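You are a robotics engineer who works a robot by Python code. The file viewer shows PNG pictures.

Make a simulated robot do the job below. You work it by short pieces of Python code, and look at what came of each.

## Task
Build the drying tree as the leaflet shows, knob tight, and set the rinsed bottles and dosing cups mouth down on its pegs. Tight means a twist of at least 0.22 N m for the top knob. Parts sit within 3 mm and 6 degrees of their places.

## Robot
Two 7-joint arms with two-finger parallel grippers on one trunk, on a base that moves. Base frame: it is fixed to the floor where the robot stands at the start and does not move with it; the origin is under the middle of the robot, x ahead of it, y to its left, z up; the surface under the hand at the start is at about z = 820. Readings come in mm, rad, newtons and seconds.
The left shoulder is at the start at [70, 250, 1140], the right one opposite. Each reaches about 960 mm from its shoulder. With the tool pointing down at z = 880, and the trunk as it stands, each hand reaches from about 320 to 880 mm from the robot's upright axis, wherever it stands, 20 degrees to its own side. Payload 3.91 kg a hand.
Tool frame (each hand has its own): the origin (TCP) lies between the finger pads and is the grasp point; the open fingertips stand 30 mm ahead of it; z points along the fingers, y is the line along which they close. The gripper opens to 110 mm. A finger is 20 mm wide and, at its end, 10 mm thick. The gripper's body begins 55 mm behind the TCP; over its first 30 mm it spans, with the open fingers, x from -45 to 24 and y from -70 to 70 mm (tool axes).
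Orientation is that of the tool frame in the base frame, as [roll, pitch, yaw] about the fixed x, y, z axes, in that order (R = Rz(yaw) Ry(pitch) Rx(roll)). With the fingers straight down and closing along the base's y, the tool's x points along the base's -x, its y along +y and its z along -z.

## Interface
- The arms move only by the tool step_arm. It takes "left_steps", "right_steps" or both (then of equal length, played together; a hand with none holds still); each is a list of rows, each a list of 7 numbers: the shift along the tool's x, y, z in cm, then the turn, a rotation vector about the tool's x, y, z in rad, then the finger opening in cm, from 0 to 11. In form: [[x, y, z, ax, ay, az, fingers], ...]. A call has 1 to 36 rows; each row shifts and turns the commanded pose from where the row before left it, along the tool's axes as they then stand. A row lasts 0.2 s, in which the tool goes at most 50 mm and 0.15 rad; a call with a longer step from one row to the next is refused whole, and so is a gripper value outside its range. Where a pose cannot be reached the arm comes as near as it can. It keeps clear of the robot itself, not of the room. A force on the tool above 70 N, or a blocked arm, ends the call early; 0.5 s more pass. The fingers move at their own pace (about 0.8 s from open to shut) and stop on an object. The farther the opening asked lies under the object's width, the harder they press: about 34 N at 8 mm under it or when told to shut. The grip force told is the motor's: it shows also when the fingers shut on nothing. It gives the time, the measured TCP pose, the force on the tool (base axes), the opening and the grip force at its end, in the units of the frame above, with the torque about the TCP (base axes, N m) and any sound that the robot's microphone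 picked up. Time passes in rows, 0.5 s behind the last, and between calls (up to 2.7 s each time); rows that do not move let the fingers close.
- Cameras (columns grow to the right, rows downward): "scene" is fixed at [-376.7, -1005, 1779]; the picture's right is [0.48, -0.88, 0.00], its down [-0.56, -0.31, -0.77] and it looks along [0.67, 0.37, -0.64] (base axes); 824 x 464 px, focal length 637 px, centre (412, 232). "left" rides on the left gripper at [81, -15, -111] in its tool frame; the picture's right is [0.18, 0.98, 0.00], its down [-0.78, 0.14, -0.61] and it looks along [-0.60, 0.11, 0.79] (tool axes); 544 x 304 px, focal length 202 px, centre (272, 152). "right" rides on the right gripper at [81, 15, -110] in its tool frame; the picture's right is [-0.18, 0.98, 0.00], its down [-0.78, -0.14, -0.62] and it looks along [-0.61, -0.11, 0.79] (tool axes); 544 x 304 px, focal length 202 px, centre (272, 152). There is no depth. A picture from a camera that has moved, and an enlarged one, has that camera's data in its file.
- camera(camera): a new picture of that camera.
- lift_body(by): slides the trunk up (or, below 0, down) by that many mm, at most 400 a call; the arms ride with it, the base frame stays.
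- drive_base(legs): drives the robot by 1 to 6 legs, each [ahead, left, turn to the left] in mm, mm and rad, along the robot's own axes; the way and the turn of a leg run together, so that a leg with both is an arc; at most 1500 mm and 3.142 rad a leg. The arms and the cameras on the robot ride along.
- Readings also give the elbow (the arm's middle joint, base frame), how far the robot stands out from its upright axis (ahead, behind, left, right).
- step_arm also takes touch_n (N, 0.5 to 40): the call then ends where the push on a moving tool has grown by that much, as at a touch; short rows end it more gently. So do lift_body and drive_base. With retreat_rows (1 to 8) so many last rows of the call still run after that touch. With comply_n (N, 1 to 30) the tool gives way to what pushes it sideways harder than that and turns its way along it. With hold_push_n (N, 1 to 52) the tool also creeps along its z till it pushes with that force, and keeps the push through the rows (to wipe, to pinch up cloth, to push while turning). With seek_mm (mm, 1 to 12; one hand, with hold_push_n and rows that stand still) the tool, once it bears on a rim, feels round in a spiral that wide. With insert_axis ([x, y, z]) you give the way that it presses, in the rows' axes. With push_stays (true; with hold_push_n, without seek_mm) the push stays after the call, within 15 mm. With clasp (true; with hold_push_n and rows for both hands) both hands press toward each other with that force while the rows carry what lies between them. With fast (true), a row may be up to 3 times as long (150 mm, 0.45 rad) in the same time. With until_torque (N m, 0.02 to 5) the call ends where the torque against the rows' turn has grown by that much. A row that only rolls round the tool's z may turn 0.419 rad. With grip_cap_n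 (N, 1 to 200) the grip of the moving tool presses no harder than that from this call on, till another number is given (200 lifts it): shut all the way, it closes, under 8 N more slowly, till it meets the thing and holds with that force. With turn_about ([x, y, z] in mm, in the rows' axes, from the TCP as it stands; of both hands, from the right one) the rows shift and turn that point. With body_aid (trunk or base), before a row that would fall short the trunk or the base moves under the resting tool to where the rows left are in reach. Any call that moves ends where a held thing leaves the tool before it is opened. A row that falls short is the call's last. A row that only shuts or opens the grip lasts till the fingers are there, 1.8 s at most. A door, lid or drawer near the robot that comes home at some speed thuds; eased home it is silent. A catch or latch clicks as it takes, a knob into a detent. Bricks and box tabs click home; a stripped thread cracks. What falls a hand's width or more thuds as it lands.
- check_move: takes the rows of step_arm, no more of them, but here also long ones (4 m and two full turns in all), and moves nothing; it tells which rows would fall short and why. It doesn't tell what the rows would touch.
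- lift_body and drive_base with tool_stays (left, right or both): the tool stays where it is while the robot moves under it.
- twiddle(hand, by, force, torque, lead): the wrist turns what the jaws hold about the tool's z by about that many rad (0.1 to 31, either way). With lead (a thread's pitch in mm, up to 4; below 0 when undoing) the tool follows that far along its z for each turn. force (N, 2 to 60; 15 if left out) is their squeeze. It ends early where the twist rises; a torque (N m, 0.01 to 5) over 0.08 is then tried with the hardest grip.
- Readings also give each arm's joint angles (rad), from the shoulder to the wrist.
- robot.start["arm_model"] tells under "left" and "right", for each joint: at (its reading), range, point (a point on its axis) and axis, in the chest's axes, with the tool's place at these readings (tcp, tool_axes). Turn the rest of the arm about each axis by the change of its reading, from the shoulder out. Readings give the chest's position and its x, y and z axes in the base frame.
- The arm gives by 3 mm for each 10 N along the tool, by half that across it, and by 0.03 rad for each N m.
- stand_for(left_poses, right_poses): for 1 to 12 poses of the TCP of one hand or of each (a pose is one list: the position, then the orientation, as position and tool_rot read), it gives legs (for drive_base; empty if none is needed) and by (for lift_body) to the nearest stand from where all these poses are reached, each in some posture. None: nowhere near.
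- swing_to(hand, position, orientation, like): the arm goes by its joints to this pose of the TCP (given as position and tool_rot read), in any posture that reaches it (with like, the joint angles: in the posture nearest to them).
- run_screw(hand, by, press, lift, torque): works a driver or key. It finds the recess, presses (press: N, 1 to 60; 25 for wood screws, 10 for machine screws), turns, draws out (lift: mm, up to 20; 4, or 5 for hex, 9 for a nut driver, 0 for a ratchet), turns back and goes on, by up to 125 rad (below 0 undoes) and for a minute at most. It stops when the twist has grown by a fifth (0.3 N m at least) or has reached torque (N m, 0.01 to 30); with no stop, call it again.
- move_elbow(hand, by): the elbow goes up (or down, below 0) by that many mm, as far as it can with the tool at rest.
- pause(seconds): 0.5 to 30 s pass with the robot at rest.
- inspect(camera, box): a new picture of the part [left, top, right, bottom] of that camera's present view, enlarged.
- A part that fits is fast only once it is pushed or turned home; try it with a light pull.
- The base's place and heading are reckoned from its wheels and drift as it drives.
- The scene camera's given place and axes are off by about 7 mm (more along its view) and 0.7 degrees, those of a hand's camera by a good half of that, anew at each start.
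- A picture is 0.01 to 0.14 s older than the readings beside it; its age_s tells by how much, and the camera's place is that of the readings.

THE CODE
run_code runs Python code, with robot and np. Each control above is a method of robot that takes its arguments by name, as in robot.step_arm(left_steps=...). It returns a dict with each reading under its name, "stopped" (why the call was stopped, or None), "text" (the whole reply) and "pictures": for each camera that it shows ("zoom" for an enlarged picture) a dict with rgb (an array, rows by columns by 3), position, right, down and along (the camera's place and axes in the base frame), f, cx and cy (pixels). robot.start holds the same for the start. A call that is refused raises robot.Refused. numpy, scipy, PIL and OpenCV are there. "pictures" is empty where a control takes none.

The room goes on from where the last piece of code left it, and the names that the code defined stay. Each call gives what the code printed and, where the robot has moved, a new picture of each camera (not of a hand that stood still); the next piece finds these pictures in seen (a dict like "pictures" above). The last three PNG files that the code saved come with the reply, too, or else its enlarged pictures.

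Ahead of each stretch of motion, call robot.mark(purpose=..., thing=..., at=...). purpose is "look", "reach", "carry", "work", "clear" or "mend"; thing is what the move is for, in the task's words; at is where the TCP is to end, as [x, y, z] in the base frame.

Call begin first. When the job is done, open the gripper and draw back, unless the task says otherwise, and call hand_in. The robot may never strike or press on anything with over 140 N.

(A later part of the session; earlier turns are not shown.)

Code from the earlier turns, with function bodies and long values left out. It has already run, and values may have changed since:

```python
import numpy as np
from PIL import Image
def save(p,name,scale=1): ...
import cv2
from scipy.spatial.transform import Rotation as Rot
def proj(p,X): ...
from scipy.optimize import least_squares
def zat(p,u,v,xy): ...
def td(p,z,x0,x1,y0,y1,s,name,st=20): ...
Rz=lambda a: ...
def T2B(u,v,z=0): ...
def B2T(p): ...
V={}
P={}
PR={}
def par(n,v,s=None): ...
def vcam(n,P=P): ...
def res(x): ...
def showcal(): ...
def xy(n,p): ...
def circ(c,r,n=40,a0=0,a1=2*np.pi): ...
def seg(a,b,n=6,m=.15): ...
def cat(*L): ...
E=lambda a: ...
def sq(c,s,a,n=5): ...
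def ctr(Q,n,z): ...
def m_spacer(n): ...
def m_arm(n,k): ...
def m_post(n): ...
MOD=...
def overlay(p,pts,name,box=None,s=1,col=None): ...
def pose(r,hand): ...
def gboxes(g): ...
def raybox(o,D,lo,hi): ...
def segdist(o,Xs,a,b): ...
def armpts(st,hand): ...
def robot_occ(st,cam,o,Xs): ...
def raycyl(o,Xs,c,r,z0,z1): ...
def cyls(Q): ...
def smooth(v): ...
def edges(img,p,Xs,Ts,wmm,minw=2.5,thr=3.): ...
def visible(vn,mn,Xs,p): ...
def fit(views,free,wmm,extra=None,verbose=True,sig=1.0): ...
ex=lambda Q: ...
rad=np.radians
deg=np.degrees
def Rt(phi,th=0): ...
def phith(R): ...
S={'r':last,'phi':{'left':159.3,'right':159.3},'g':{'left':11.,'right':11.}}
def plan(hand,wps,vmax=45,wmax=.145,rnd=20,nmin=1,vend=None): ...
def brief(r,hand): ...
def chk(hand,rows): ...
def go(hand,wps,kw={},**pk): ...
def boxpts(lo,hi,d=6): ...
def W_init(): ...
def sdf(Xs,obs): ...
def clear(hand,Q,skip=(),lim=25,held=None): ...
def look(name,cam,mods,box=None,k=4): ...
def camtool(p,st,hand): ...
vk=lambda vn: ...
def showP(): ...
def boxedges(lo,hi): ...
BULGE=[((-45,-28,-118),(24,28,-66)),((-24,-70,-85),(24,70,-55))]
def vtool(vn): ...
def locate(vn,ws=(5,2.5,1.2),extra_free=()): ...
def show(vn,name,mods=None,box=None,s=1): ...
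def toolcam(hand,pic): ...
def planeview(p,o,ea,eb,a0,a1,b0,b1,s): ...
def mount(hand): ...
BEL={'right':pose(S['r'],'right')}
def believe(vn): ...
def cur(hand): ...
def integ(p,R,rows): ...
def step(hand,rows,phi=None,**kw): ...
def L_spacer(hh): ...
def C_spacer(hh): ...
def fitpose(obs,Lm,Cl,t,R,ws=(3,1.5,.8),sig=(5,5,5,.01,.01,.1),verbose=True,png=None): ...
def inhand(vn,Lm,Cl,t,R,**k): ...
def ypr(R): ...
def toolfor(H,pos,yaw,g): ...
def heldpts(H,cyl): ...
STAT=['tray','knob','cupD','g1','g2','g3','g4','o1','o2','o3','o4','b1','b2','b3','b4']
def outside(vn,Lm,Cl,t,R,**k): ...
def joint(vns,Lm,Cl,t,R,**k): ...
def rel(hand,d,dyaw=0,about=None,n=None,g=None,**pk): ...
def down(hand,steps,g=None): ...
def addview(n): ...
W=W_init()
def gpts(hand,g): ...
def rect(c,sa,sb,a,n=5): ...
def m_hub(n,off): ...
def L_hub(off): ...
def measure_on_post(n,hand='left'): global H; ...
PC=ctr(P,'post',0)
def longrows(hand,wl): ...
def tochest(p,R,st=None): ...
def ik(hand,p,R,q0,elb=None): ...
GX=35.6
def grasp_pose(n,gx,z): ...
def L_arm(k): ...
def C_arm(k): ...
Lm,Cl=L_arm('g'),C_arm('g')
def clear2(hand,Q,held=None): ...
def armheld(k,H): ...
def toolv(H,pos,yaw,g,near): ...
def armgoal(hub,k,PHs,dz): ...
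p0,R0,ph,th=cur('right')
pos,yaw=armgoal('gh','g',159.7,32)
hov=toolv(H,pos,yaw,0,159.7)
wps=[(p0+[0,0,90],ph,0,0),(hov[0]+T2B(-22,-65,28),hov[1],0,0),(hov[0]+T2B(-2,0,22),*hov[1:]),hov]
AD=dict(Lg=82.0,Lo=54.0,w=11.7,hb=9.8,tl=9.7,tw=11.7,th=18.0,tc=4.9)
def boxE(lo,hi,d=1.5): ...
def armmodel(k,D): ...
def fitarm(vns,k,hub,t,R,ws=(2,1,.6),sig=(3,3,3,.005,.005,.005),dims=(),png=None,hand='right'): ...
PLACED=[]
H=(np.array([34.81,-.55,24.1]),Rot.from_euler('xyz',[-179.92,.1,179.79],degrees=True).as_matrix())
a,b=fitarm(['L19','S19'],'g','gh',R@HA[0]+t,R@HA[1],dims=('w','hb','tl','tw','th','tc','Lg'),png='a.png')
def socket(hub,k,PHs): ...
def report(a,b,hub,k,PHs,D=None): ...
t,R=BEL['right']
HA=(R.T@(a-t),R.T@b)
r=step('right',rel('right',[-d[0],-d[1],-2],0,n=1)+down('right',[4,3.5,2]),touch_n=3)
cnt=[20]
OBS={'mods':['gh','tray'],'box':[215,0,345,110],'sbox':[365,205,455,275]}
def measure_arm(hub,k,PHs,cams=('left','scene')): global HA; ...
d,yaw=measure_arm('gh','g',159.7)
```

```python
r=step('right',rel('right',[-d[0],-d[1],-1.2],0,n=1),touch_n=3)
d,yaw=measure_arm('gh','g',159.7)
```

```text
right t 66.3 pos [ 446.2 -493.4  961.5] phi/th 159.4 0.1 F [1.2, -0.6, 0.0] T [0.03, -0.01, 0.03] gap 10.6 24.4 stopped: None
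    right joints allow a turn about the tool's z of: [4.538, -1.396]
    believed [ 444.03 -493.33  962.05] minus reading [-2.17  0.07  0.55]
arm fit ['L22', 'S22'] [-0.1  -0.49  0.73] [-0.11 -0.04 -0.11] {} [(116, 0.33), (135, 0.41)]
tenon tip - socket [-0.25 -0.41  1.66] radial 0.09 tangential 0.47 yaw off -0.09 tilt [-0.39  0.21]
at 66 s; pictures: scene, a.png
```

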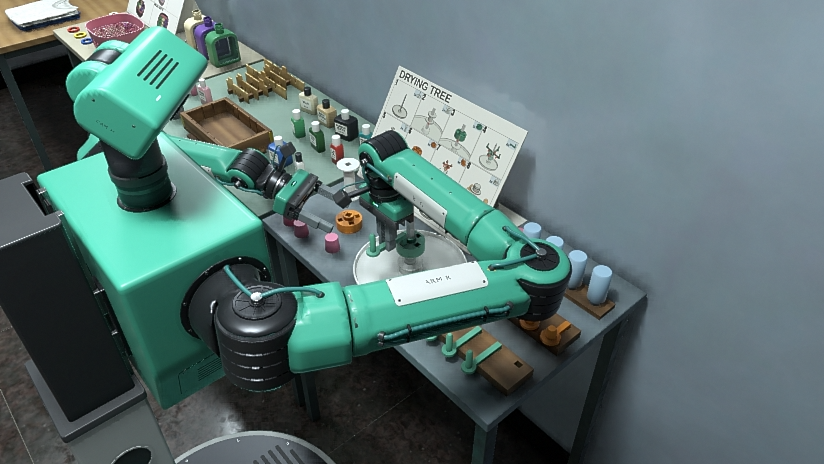

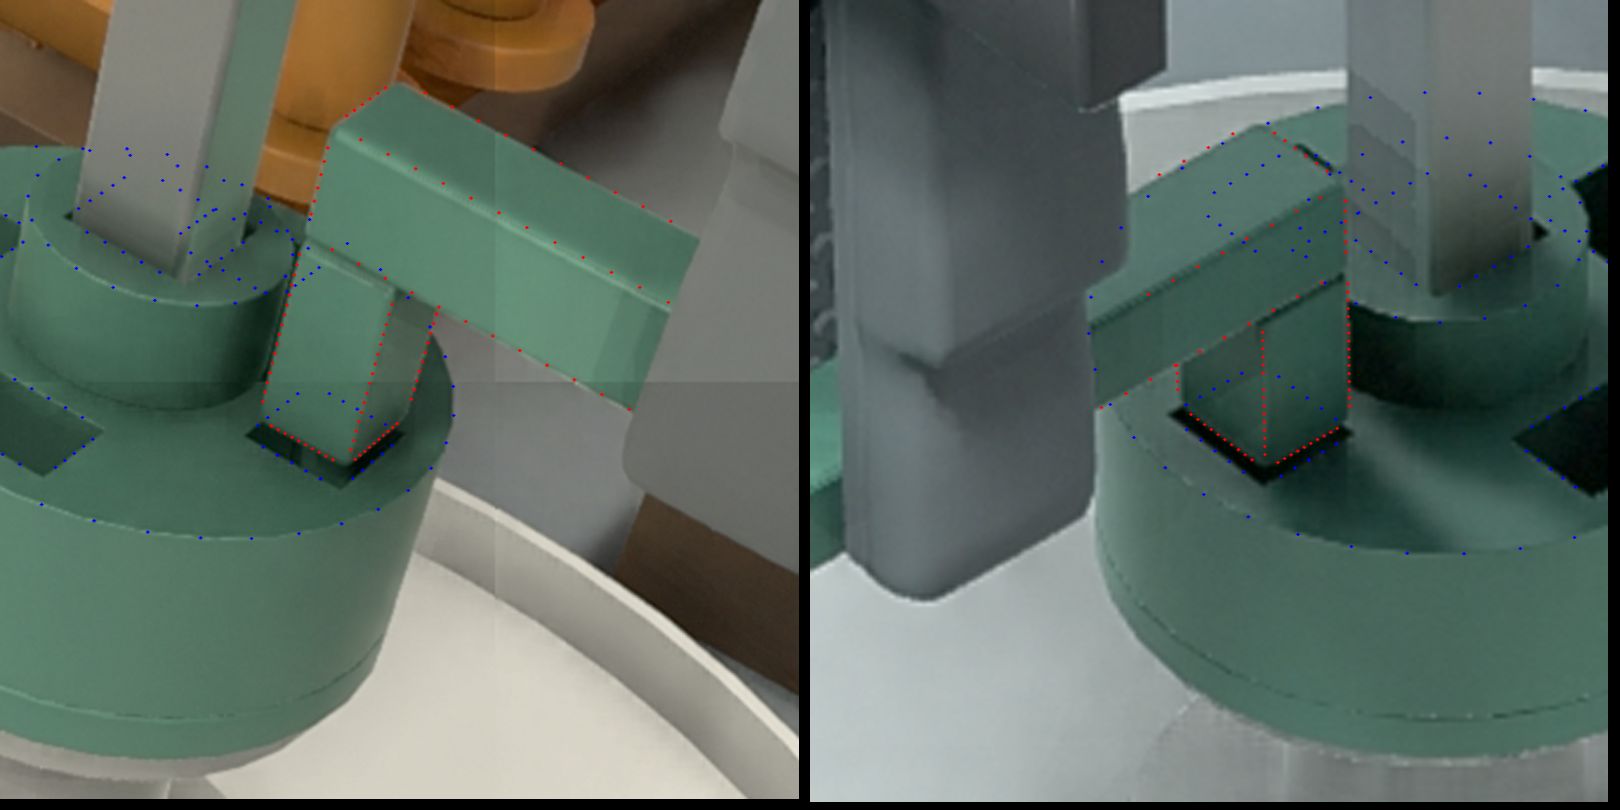

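```python
r=step('right',rel('right',[.17,.3,-.3],0,n=1)+down('right',[.6,.6,.6,.6,.8,1,2,3,3,3,1.5,1,.8,.8,.8]),touch_n=3.5)
d,yaw=measure_arm('gh','g',159.7)
```

```text
right t 68.2 pos [ 446.4 -493.2  959.4] phi/th 159.4 0.1 F [0.2, -0.3, -0.6] T [-0.01, -0.01, 0.0] gap 10.6 24.6 stopped: stopped in row 7 (right hand): the force on the tool changed by as much as was asked; the commanded pose now lies on the row's line, as far along as the tool got
    right joints allow a turn about the tool's z of: [4.538, -1.396]
    stopped in row 7 (right hand): the force on the tool changed by as much as was asked; the commanded pose now lies on the row's line, as far along as the tool got
    believed [ 443.97 -493.55  960.68] minus reading [-2.43 -0.35  1.28]
arm fit ['L23', 'S23'] [ 0.14  0.65 -0.23] [-0.19  0.11 -0.31] {} [(98, 0.39), (108, 0.52)]
tenon tip - socket [ 0.27  0.44 -0.67] radial -0.10 tangential -0.50 yaw off -0.29 tilt [-0.36  0.36]
at 68 s; pictures: scene, a.png
```

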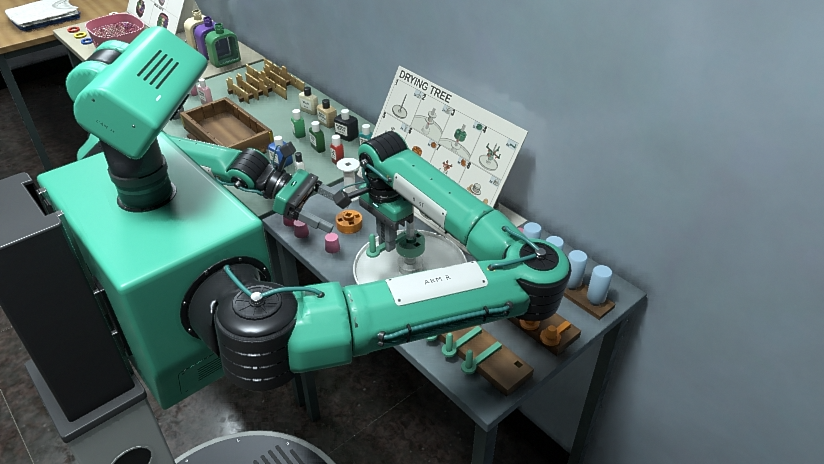

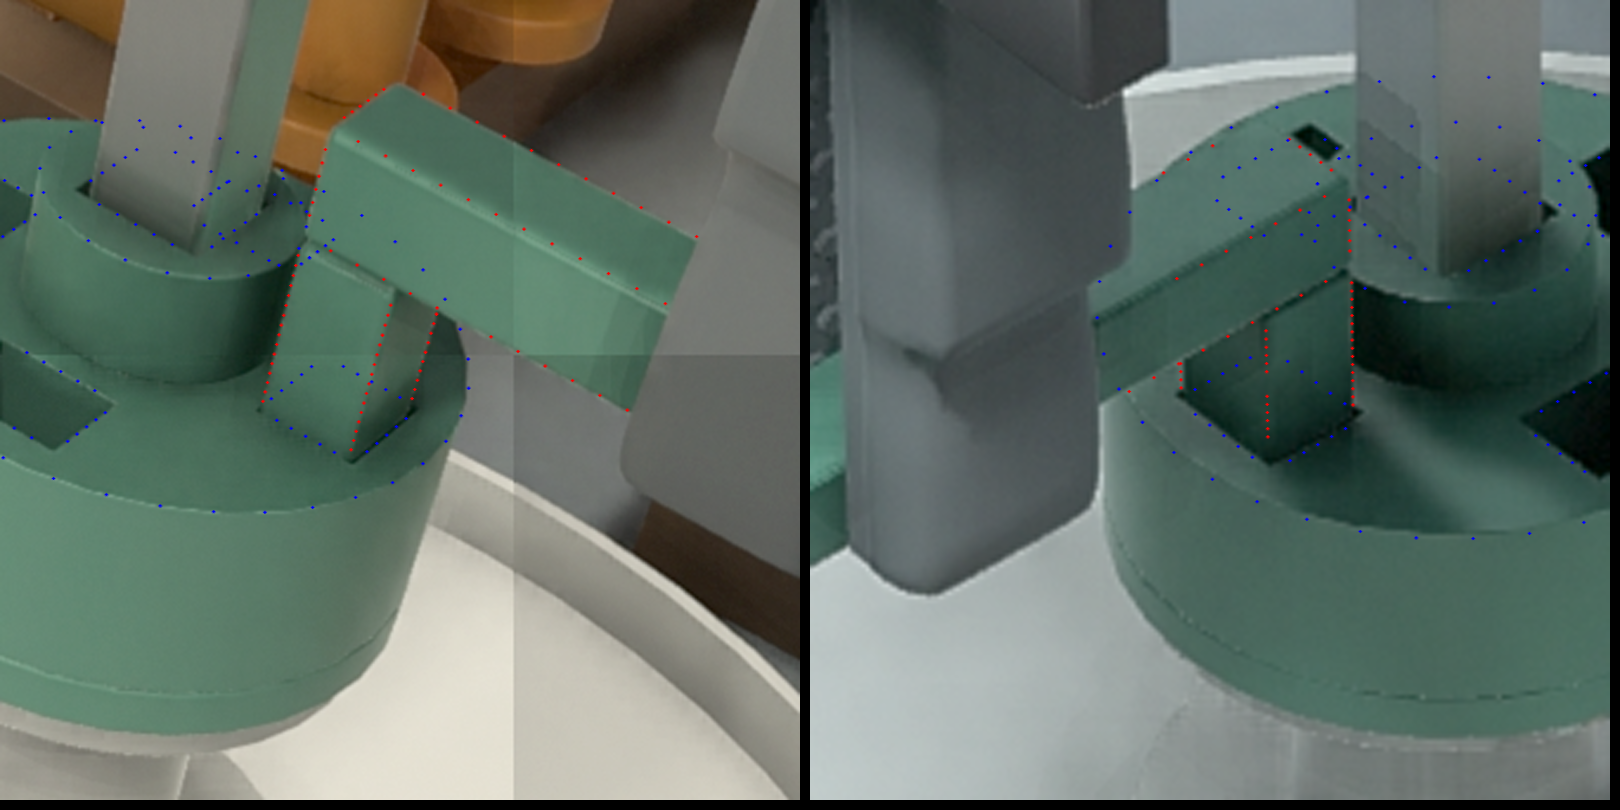

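```python
r=step('right',rel('right',[-.15,-.3,-.2],0,n=1)+down('right',[.5,.6,.6,.8,1,2,3,3,2.5,1.5,1,.8,.8,.8]),touch_n=5)
d,yaw=measure_arm('gh','g',159.7)
```

```text
right t 71.3 pos [ 445.3 -492.7  944.6] phi/th 159.3 0.1 F [-1.6, -0.2, 3.5] T [-0.04, -0.12, 0.01] gap 10.6 24.5 stopped: None
    right joints allow a turn about the tool's z of: [4.538, -1.396]
    believed [ 444.18 -493.29  941.35] minus reading [-1.12 -0.59 -3.25]
arm fit ['L24', 'S24'] [0.18 0.05 3.19] [-0.05 -0.09 -0.21] {} [(62, 0.64), (74, 0.54)]
tenon tip - socket [  0.43   0.16 -16.59] radial -0.35 tangential -0.30 yaw off -0.18 tilt [-0.21  0.16]
at 71 s; pictures: scene, right, a.png
```

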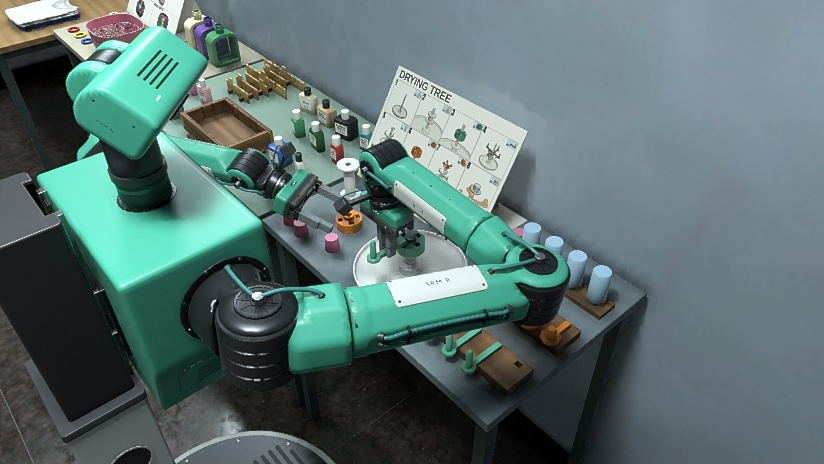

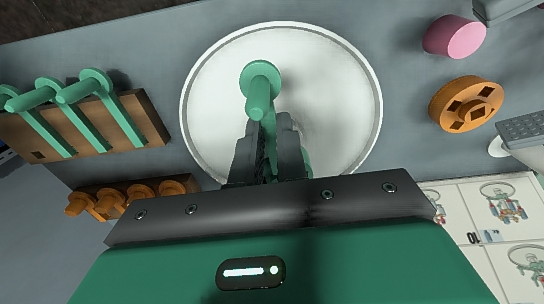

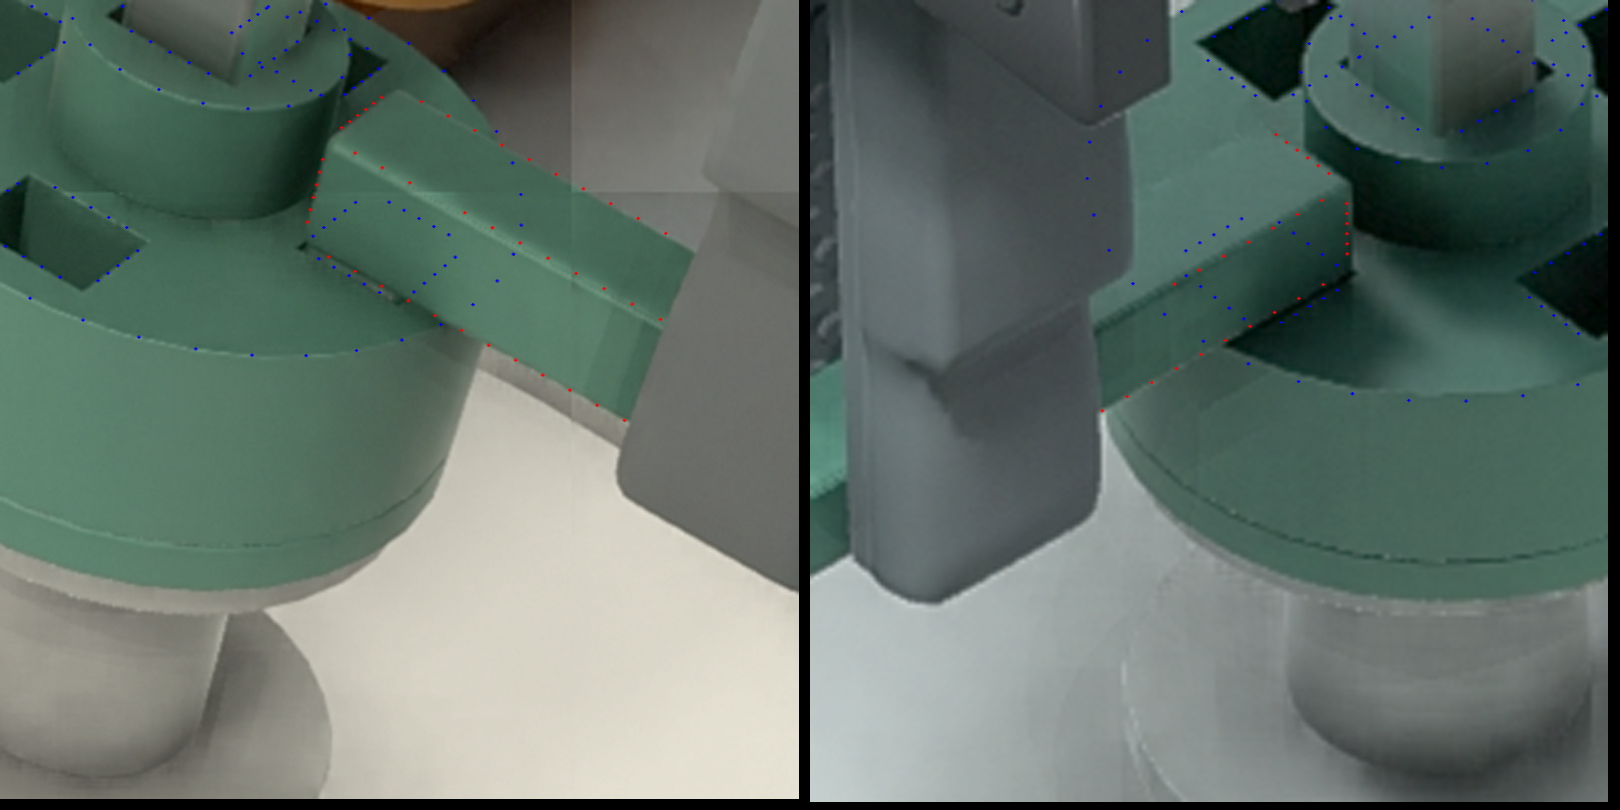

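```python
def add_placed(hub,k,PHs):
    s,an=socket(hub,k,PHs);t=s+[0,0,AD['hb']+.3];R=Rz(an+np.pi);PLACED.append((t,R,k));pg=s+E(an)*(AD['L'+k]-AD['tc']);zt=t[2]
    W['P%s%d'%(k,round(PHs))]=[(pg,6.5 if k=='g' else 10,zt-10,zt+P[f'h.{k}p']),(pg,14 if k=='g' else 19,zt-10,zt)]+[(s+E(an)*x,6.5,zt-10,zt) for x in np.arange(0,AD['L'+k]-15,6)]
add_placed('gh','g',159.7)
def release_and_reach(n,via,gx=GX,z=872,up=56,thing='green arm',go_=True,**pk):
    p0,R0,ph,th=cur('right');g=grasp_pose(n,gx,z)
    wps=[(p0+[0,0,up],ph,0,3.0)]+via+[(g+[0,0,62],159.25,0,3.0),(g,159.25,0,3.0)]
    gs=S['g']['right'];S['g']['right']=3.0;rows=plan('right',wps,**{**dict(rnd=10,vmax=42),**pk});print(len(rows),chk('right',rows[:36]));clear('right',plan.Q,lim=14);clear2('right',plan.Q)
    if not go_: S['g']['right']=gs;return
    robot.mark(purpose='clear',thing=thing,at=list(p0+[0,0,up]));step('right',[[0,0,0,0,0,0,3.0]])
    robot.mark(purpose='reach',thing='green arm' if n[0]=='g' else 'orange arm',at=list(g));go('right',wps,**{**dict(rnd=10,vmax=42),**pk})
    cnt[0]+=1;vn='R%d'%cnt[0];look(vn,'right',STAT,[120,0,500,200]);locate(vn);believe(vn);t,R=BEL['right'];d=R.T@(g-t);print('grip point in tool',d);show(vn,'a.png');return d
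BEL['right']=(BEL['right'][0]-[0,0,2],BEL['right'][1])
p0=cur('right')[0]
d=release_and_reach('g3',[(p0+T2B(-12,-70,68),159.3,0,3.0)])
```

```text
12 every row is in reach
clearance {('fing', 'Pg160'): (7.9, 0.3), ('body', 'post'): (10.4, 0.3)}
to other hand 80.3
right t 72.3 pos [ 445.3 -493.8  943.1] phi/th 159.3 0.2 F [-0.8, -0.3, -0.1] T [0.01, 0.0, -0.01] gap 30.0 0.0 stopped: None
    right joints allow a turn about the tool's z of: [4.538, -1.396]
    believed [ 444.38 -493.29  942.54] minus reading [-0.92  0.51 -0.56]
right t 75.8 pos [ 344.2 -753.5  872.7] phi/th 159.3 0.1 F [0.3, 0.7, 0.0] T [-0.02, 0.02, 0.01] gap 30.0 0.0 stopped: None
    right joints allow a turn about the tool's z of: [5.061, -0.873]
    believed [ 341.56 -753.93  872.  ] minus reading [-2.64 -0.43 -0.7 ]
R25 182 med|r| 0.54; 
R25 [-0.84 -1.15  0.25  0.04  0.19  0.03]
tool seen at [ 343.09 -752.88  872.87] [159.37   0.08] minus reading [-1.11  0.62  0.17]
grip point in tool [ 1.06 -1.52  0.87]
at 76 s; pictures: scene, right, a.png
```

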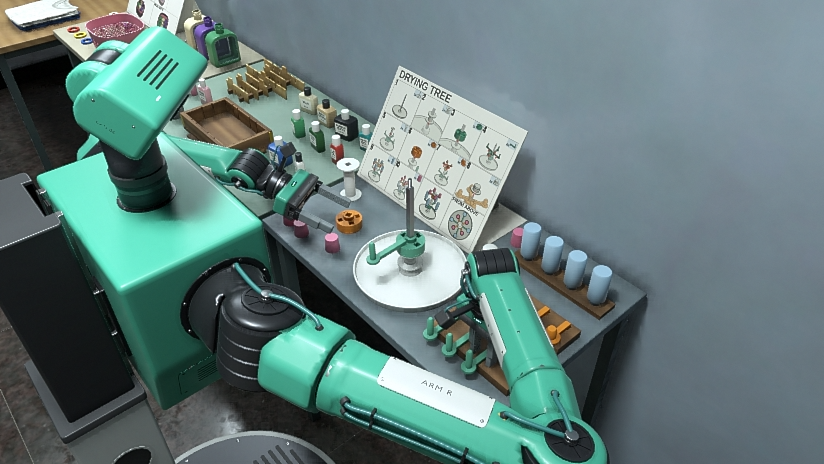

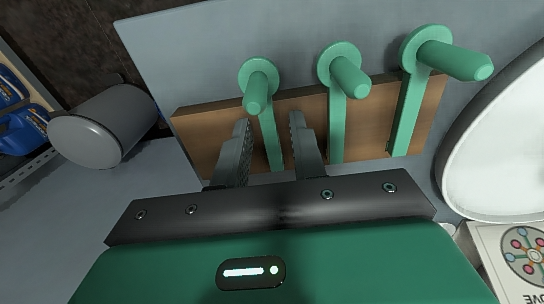

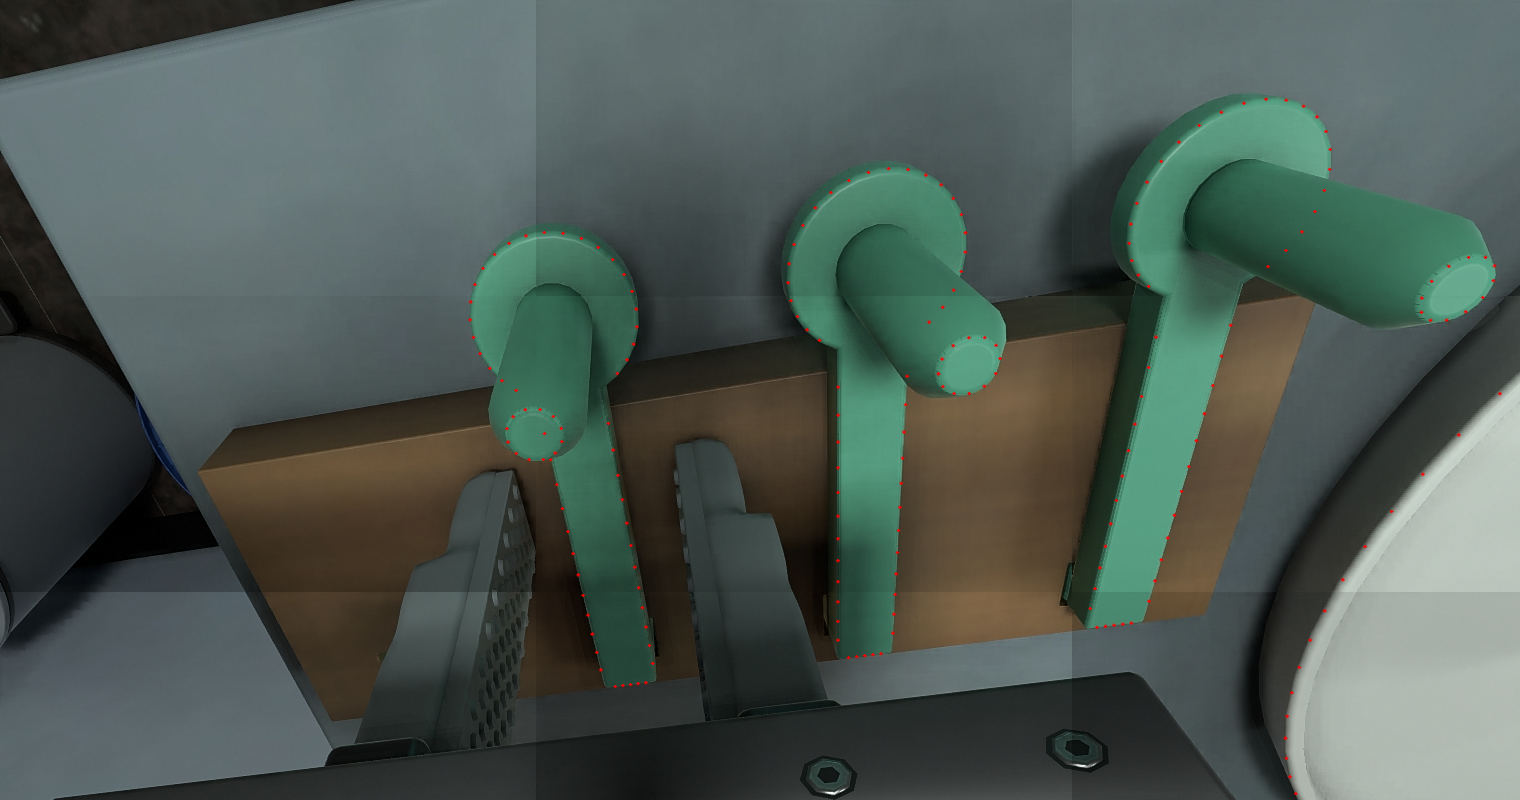

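```python
def grip_arm(n,d,dz=.5):
    global HA
    k=n[0];step('right',[[d[0]/10*.8,(d[1]+.4)/10*.8,(d[2]+dz)/10,0,0,0,2.0],[0,0,0,0,0,0,0]])
    STAT.remove(n);cnt[0]+=1;vn='R%d'%cnt[0];look(vn,'right',STAT,[120,0,500,200]);locate(vn);believe(vn);t,R=BEL['right']
    c=ctr(P,n,P[k+'.z']+.8)+E(P[n+'.a'])*(AD['L'+k]-AD['tc']);h0=R.T@(c-t);print('tenon in tool',h0)
    HA=(np.array([h0[0]-.5,0,h0[2]]),Rot.from_euler('xyz',[180,0,179.7],degrees=True).as_matrix())
    W.pop(n);MOD.pop(n)
    for v in V.values(): v['mods']=[m for m in v['mods'] if m in MOD]
    save(V[vn]['pic'],'b.png')
def armheld(k,H):
    xp=-(AD['L'+k]-AD['tc']);pts=np.r_[boxpts((xp,-6,-10),(5,6,0),4),boxpts((-5,-6,-27.3),(5,6,-10),4),circ((xp,0,-10),P[f'r.{k}d'],24)[0],circ((xp,0,0),P[f'r.{k}d'],24)[0],circ((xp,0,P[f'h.{k}p']),6,8)[0]]
    return pts@H[1].T+H[0]
def hover(hub,k,PHs,dz):
    s,an=socket(hub,k,PHs);return toolv(HA,s+[0,0,AD['hb']+AD['th']+dz],deg(an)+180,0,PHs)
grip_arm('g3',d)
hov=hover('gh','g',-20.3,12);p0,R0,ph,th=cur('right');print(hov)
wps=[(p0+[0,0,85],ph,0,0),(PC+T2B(20,-175,1005),60,0,0),(hov[0]+T2B(18,-55,28),hov[1]+8,0,0),(hov[0]+T2B(2,0,20),*hov[1:]),hov]
rows=plan('right',wps,rnd=10,vmax=40);print(len(rows),chk('right',rows));clear('right',plan.Q,held=armheld('g',HA));clear2('right',plan.Q)
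```

```text
right t 76.5 pos [ 342.9 -753.4  871.5] phi/th 159.3 0.1 F [0.0, 1.0, 1.3] T [0.0, -0.01, -0.01] gap 10.7 33.9 stopped: None
    right joints allow a turn about the tool's z of: [5.061, -0.873]
    believed [ 341.97 -753.42  871.5 ] minus reading [-0.93 -0.02 -0.  ]
R26 128 med|r| 0.40; 
R26 [-0.43 -1.06 -0.45 -0.05  0.08  0.08]
tool seen at [ 341.89 -752.8   871.86] [159.34   0.08] minus reading [-1.01  0.6   0.36]
tenon in tool [-42.29  -1.28  24.75]
(array([ 563.66, -538.29,  973.78]), np.float64(-20.589920920961507), 0, 0)
27 every row is in reach
clearance {('held', 'g2'): (23.7, 0.3), ('held', 'table'): (3.4, 0.0), ('body', 'post'): (10.6, 26.9), ('held', 'post'): (7.7, 26.9), ('held', 'hub'): (4.4, 26.9)}
to other hand 151.6
at 77 s; pictures: scene, right, b.png
```

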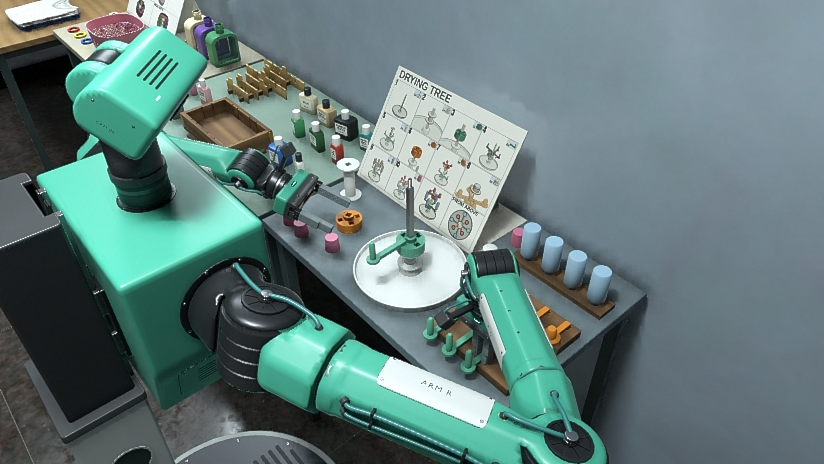

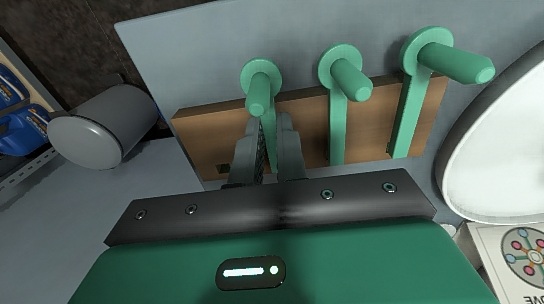

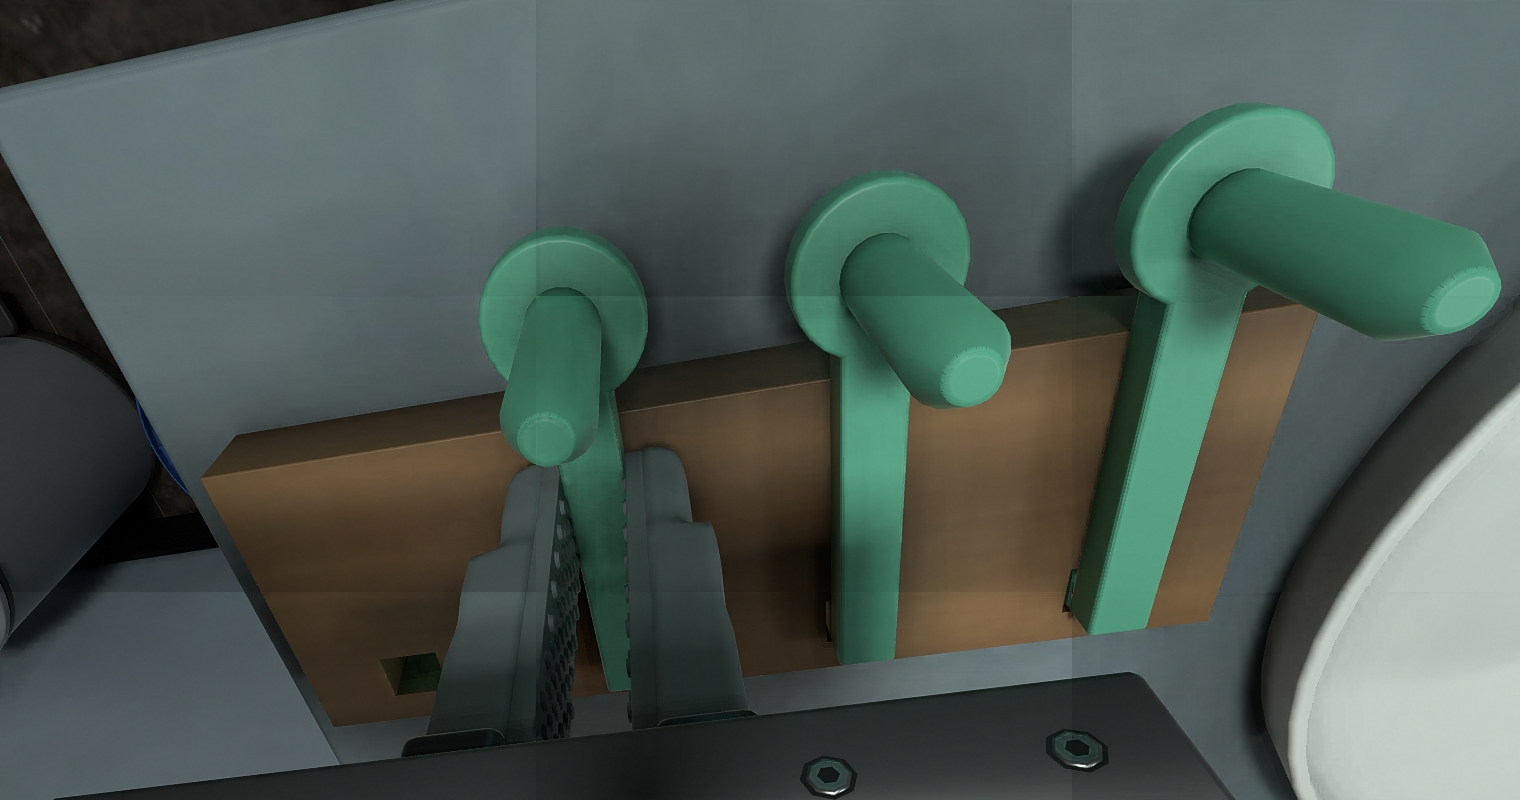

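```python
def still(hand,n): return [[0,0,0,0,0,0,S['g'][hand]]]*n
def go(hand,wps,kw={},settle=0,**pk):
    rows=plan(hand,wps,**pk);t=chk(hand,rows[:36])
    if go.ok not in t: print('CHECK:',t);raise Exception('not reachable')
    rows=rows+[[0,0,0,0,0,0,rows[-1][6]]]*settle
    while len(rows)>36:
        r=step(hand,rows[:30],**kw);rows=rows[30:]
        if r['stopped']: raise Exception('stopped')
    return step(hand,rows,phi=wps[-1][1],**kw)
go.ok='every row is in reach'
def measure_arm(hub,k,PHs,cams=('left','scene'),ws=(3,2,1,.6),useR=False):
    cnt[0]+=1;n=cnt[0];vns=[]
    if useR:
        look('R%d'%n,'right',STAT+['cupA','cupB','cupC']+[m for m in('oh','ls') if m in MOD and m!=hub and m in W],[60,0,500,200]);locate('R%d'%n);believe('R%d'%n)
    look('L%d'%n,'left',OBS['mods'],OBS['box'],6);look('S%d'%n,'scene',[hub],OBS['sbox'],6)
    for w in(3,1.5): fit(['L%d'%n],vk('L%d'%n),w,verbose=False)
    hk=[hub+'.x',hub+'.y',hub+'.a'];old=np.array([P[x] for x in hk])
    for x in hk: PR[x]=(P[x],.01 if x[-1]=='a' else .5)
    for w in(1,.6): fit(['L%d'%n,'S%d'%n],vk('L%d'%n)+hk,w,verbose=(w<1))
    print('hub moved',(np.array([P[x] for x in hk])-old)*[1,1,57.3])
    vns=[c[0].upper()+str(n) for c in cams]
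    t,R=BEL['right'];a,b=fitarm(vns,k,hub,R@HA[0]+t,R@HA[1],ws=ws,png='a.png')
    BEL['right']=(a-R@HA[0],R)
    measure_arm.ab=(a,b);return report(a,b,hub,k,PHs)
robot.mark(purpose='carry',thing='green arm',at=list(hov[0]-[0,0,29]))
r=go('right',wps,rnd=10,vmax=40,settle=2);print(r['right_joint angles'],r['right_elbow'])
d,yaw=measure_arm('gh','g',-20.3,useR=True)
```

```text
right t 83.1 pos [ 563.9 -539.6  971.5] phi/th -20.6 0.6 F [0.3, 0.0, -0.3] T [0.04, 0.01, 0.0] gap 10.6 34.1 stopped: None
    right joints allow a turn about the tool's z of: [1.745, -4.189]
    believed [ 563.66 -538.29  973.78] minus reading [-0.24  1.31  2.28]
[1.511, 0.365, -1.436, 1.628, -1.632, 1.684, 1.255] [312.9, -811.1, 1123.2]
R27 360 med|r| 0.18; 
R27 [-1.54 -1.27 -1.31 -0.08 -0.09 -0.08]
tool seen at [ 566.36 -540.67  972.69] [-20.58   0.53] minus reading [ 2.46 -1.07  1.19]
L27 113 med|r| 0.14; S27 59 med|r| 0.22; 
hub moved [ 0.59  0.13 -0.3 ]
arm fit ['L27', 'S27'] [-0.78 -0.06 -1.35] [ 0.19 -0.64  0.13] {} [(112, 0.41), (128, 0.83)]
tenon tip - socket [ 2.99 -2.9   9.17] radial 3.82 tangential -1.66 yaw off 0.44 tilt [ 0.34 -0.12]
at 83 s; pictures: scene, right, a.png
```

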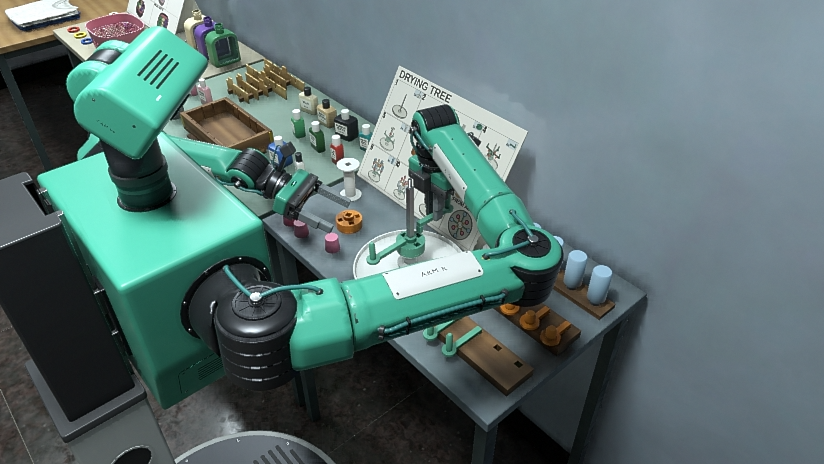

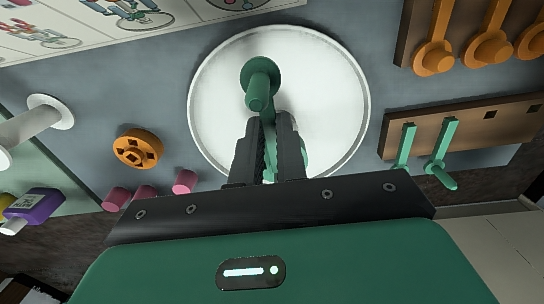

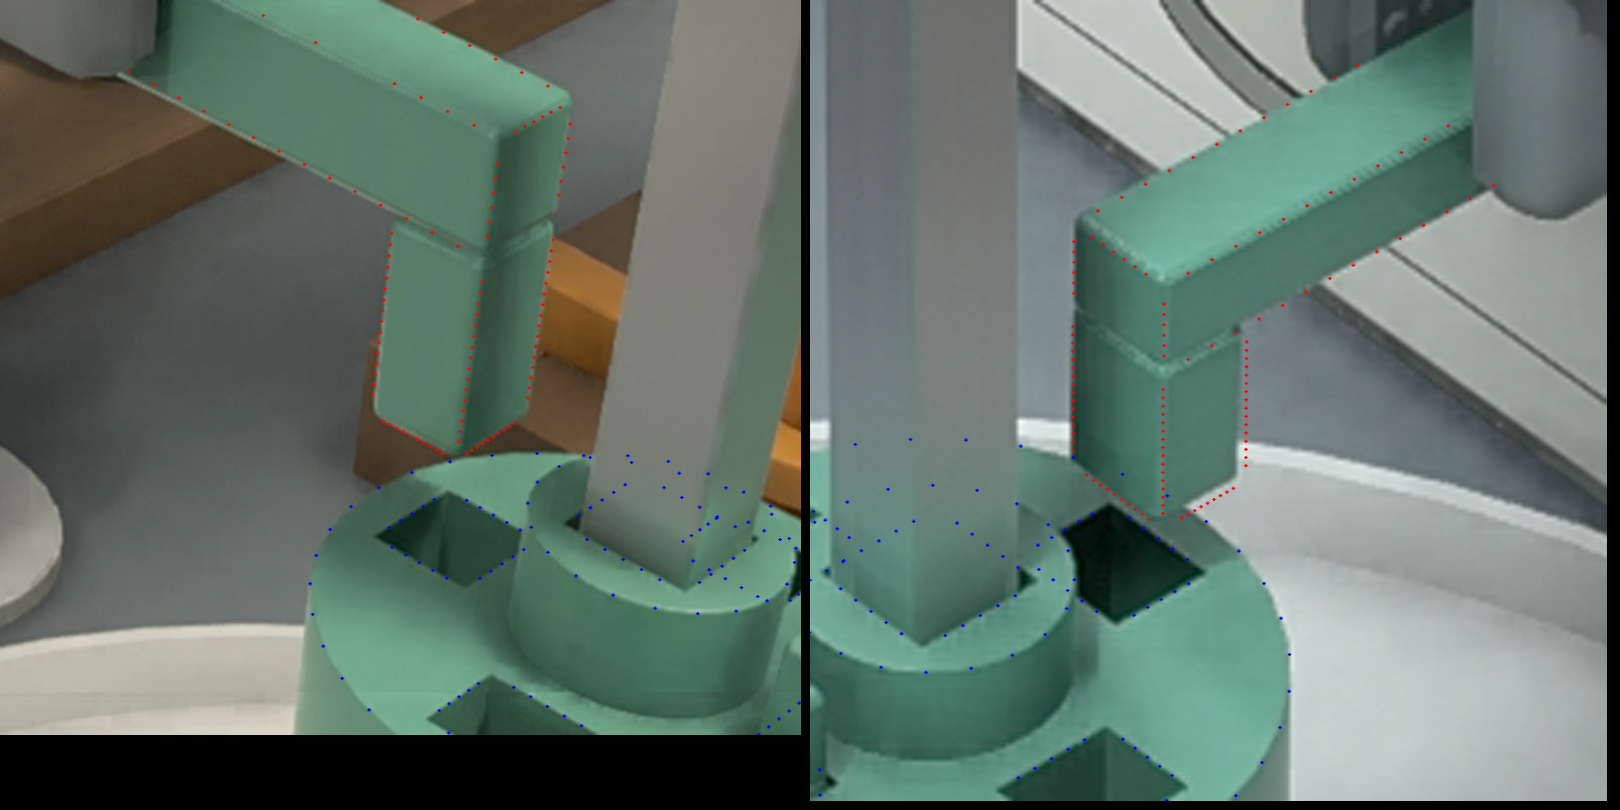

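```python
def approach(d,yaw,gap=1.8,settle=3):
    dz=d[2]-gap;n=max(1,int(np.ceil(dz/4)));a,b=measure_arm.ab
    rows=rel('right',[-d[0],-d[1],-min(dz,1.5)],-yaw if abs(yaw)>.3 else 0,about=a,n=1)
    if dz>1.5: rows+=down('right',[(dz-1.5)/n]*n)
    return step('right',rows+still('right',settle),touch_n=3.5)
r=approach(d,yaw);d,yaw=measure_arm('gh','g',-20.3)
```

```text
right t 84.5 pos [ 560.8 -536.8  963.6] phi/th -21.2 0.5 F [0.1, 0.2, -0.4] T [0.04, -0.04, 0.01] gap 10.6 34.1 stopped: None
    right joints allow a turn about the tool's z of: [1.745, -4.189]
    believed [ 564.02 -538.29  963.98] minus reading [ 3.22 -1.49  0.38]
L28 104 med|r| 0.16; S28 57 med|r| 0.18; 
hub moved [ 0.06  0.01 -0.13]
arm fit ['L28', 'S28'] [ 0.59  0.72 -1.07] [ 0.04 -0.41 -0.2 ] {} [(98, 0.62), (100, 0.73)]
tenon tip - socket [-0.72 -0.41  0.73] radial -0.53 tangential -0.63 yaw off -0.20 tilt [0.19 0.12]
at 85 s; pictures: scene, right, a.png
```

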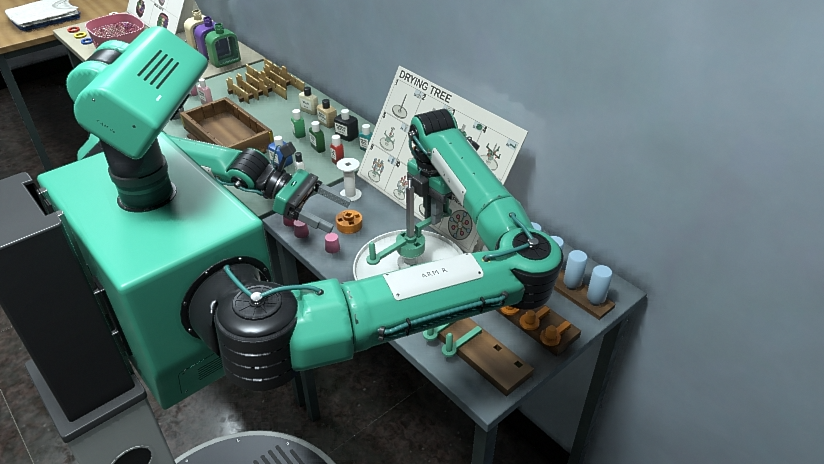

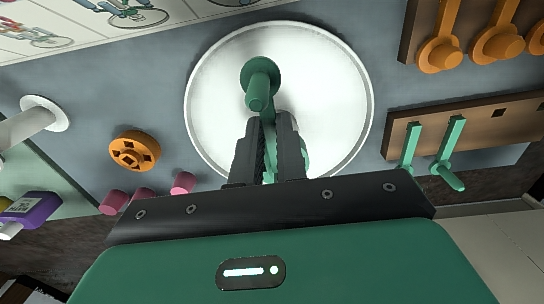

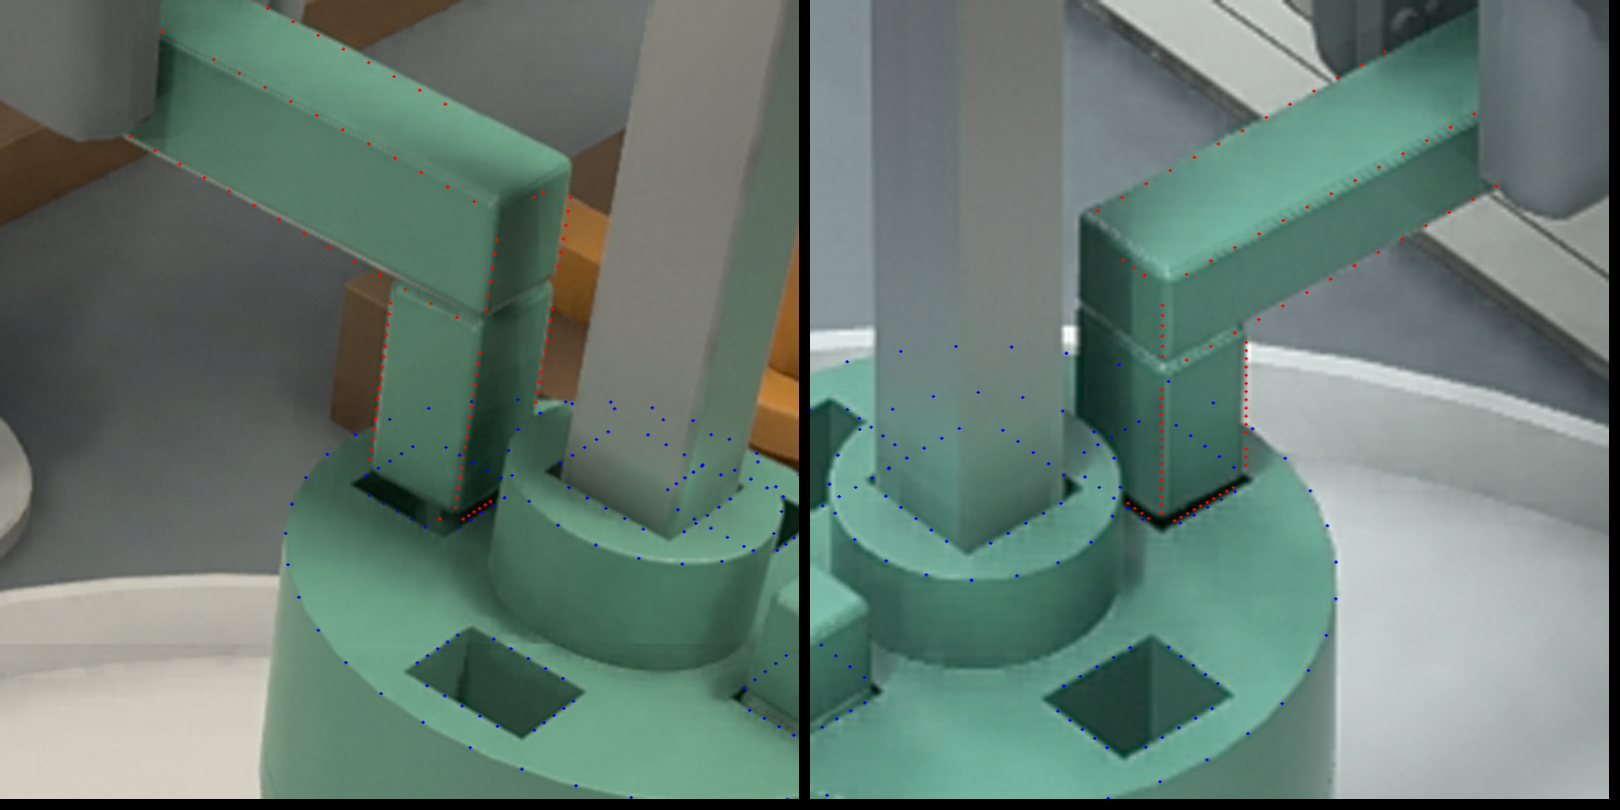

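```python
def armocc(vn,k,hub,t,R):
    (Xl,Tl),bx,cl,xp=armmodel(k,AD);Xs=Xl@R.T+t
    p=vcam(vn);o=p['position'];ol=R.T@(o-t);occ=np.zeros(len(Xl),bool)
    for lo,hi in bx: occ|=raybox(ol,Xl-ol,np.array(lo)+.1,np.array(hi)-.1)
    for c,r_,z0,z1 in cl: occ|=raycyl(ol,Xl,np.array(c),r_,z0,z1)
    for h_ in BEL:
        tt,RR=BEL[h_]
        for lo,hi in gboxes(V[vn]['st'][h_+'_finger_gap'])+BULGE[:1]: occ|=raybox(RR.T@(o-tt),(Xs-o)@RR,np.array(lo)-1.5,np.array(hi)+1.5)
    zt=P[hub+'.z'];c=ctr(P,hub,0)
    for r_,z0,z1 in((8.7,840,P['post.z']),(4.4,840,P['post.zs']),(12.8,zt-30,zt+.3),(31,zt-34,zt-P['h.boss']+.5)): occ|=raycyl(o,Xs,c,r_,z0,z1)
    return occ,Xs,Tl@R.T,p
def coarse(vns,k,hub,t,R,rng=2.5,st=.25):
    g=np.arange(-rng,rng+.01,st);G=np.stack(np.meshgrid(g,g,g,indexing='ij'),-1).reshape(-1,3);sc=np.zeros(len(G))
    for vn in vns:
        occ,Xs,Ts,p=armocc(vn,k,hub,t,R);Xs=Xs[~occ];Ts=Ts[~occ];img=np.sqrt(smooth(V[vn]))*16;Hh,Ww=img.shape[:2]
        uv=proj(p,Xs);tt=proj(p,Xs+Ts*.1)-uv;tt/=np.linalg.norm(tt,axis=1,keepdims=True);n=np.stack([-tt[:,1],tt[:,0]],1)
        ok=(uv[:,0]>30)&(uv[:,0]<Ww-30)&(uv[:,1]>10)&(uv[:,1]<Hh-30);uv,n,Xs=uv[ok],n[ok],Xs[ok]
        if not len(uv): continue
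        J=np.stack([((proj(p,Xs+e)-uv)*n).sum(1) for e in np.eye(3)],1);s=np.arange(-60,60.01,.25)
        Sx=(uv[:,None]+n[:,None]*s[None,:,None]-.5).astype(np.float32);pr=cv2.remap(img,Sx[...,0],Sx[...,1],cv2.INTER_LINEAR,borderMode=cv2.BORDER_REPLICATE)
        gr=np.zeros(pr.shape[:2]);gr[:,4:-4]=np.linalg.norm(pr[:,8:]-pr[:,:-8],axis=2)/2;gr=np.log1p(gr/2)
        idx=np.clip(np.round((G@J.T+60)*4).astype(int),0,len(s)-1);sc+=gr[np.arange(len(uv))[None],idx].sum(1)
    return t+G[sc.argmax()]
def refit(hub,k,PHs,cams=('left','scene'),rng=2.5):
    n=cnt[0];vns=[c[0].upper()+str(n) for c in cams]
    t,R=BEL['right'];a0=R@HA[0]+t;a=coarse(vns,k,hub,a0,R@HA[1],rng);print('coarse',a-a0)
    a,b=fitarm(vns,k,hub,a,R@HA[1],ws=(.6,.45),sig=(1,1,1,.003,.003,.003),png='a.png')
    BEL['right']=(a-R@HA[0],R);measure_arm.ab=(a,b);return report(a,b,hub,k,PHs)
def measure_arm(hub,k,PHs,cams=('left','scene'),useR=False,rng=2.5):
    cnt[0]+=1;n=cnt[0]
    if useR:
        look('R%d'%n,'right',STAT+['cupA','cupB','cupC']+[m for m in('oh','ls') if m in MOD and m!=hub and m in W],[60,0,500,200]);locate('R%d'%n);believe('R%d'%n)
    look('L%d'%n,'left',OBS['mods'],OBS['box'],6);look('S%d'%n,'scene',[hub],OBS['sbox'],6)
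    for w in(3,1.5): fit(['L%d'%n],vk('L%d'%n),w,verbose=False)
    hk=[hub+'.x',hub+'.y',hub+'.a'];old=np.array([P[x] for x in hk])
    for x in hk: PR[x]=(P[x],.01 if x[-1]=='a' else .5)
    for w in(1,.6): fit(['L%d'%n,'S%d'%n],vk('L%d'%n)+hk,w,verbose=(w<1))
    print('hub moved',(np.array([P[x] for x in hk])-old)*[1,1,57.3])
    return refit(hub,k,PHs,cams,rng)
d,yaw=refit('gh','g',-20.3)
```

```text
coarse [ 0.   -0.25  0.25]
arm fit ['L28', 'S28'] [ 0.1  -0.19 -0.17] [ 0.04 -0.13 -0.05] {} [(95, 0.62), (98, 0.8)]
tenon tip - socket [-0.62 -0.49  0.81] radial -0.41 tangential -0.68 yaw off -0.05 tilt [0.19 0.4 ]
at 85 s; pictures: a.png
```

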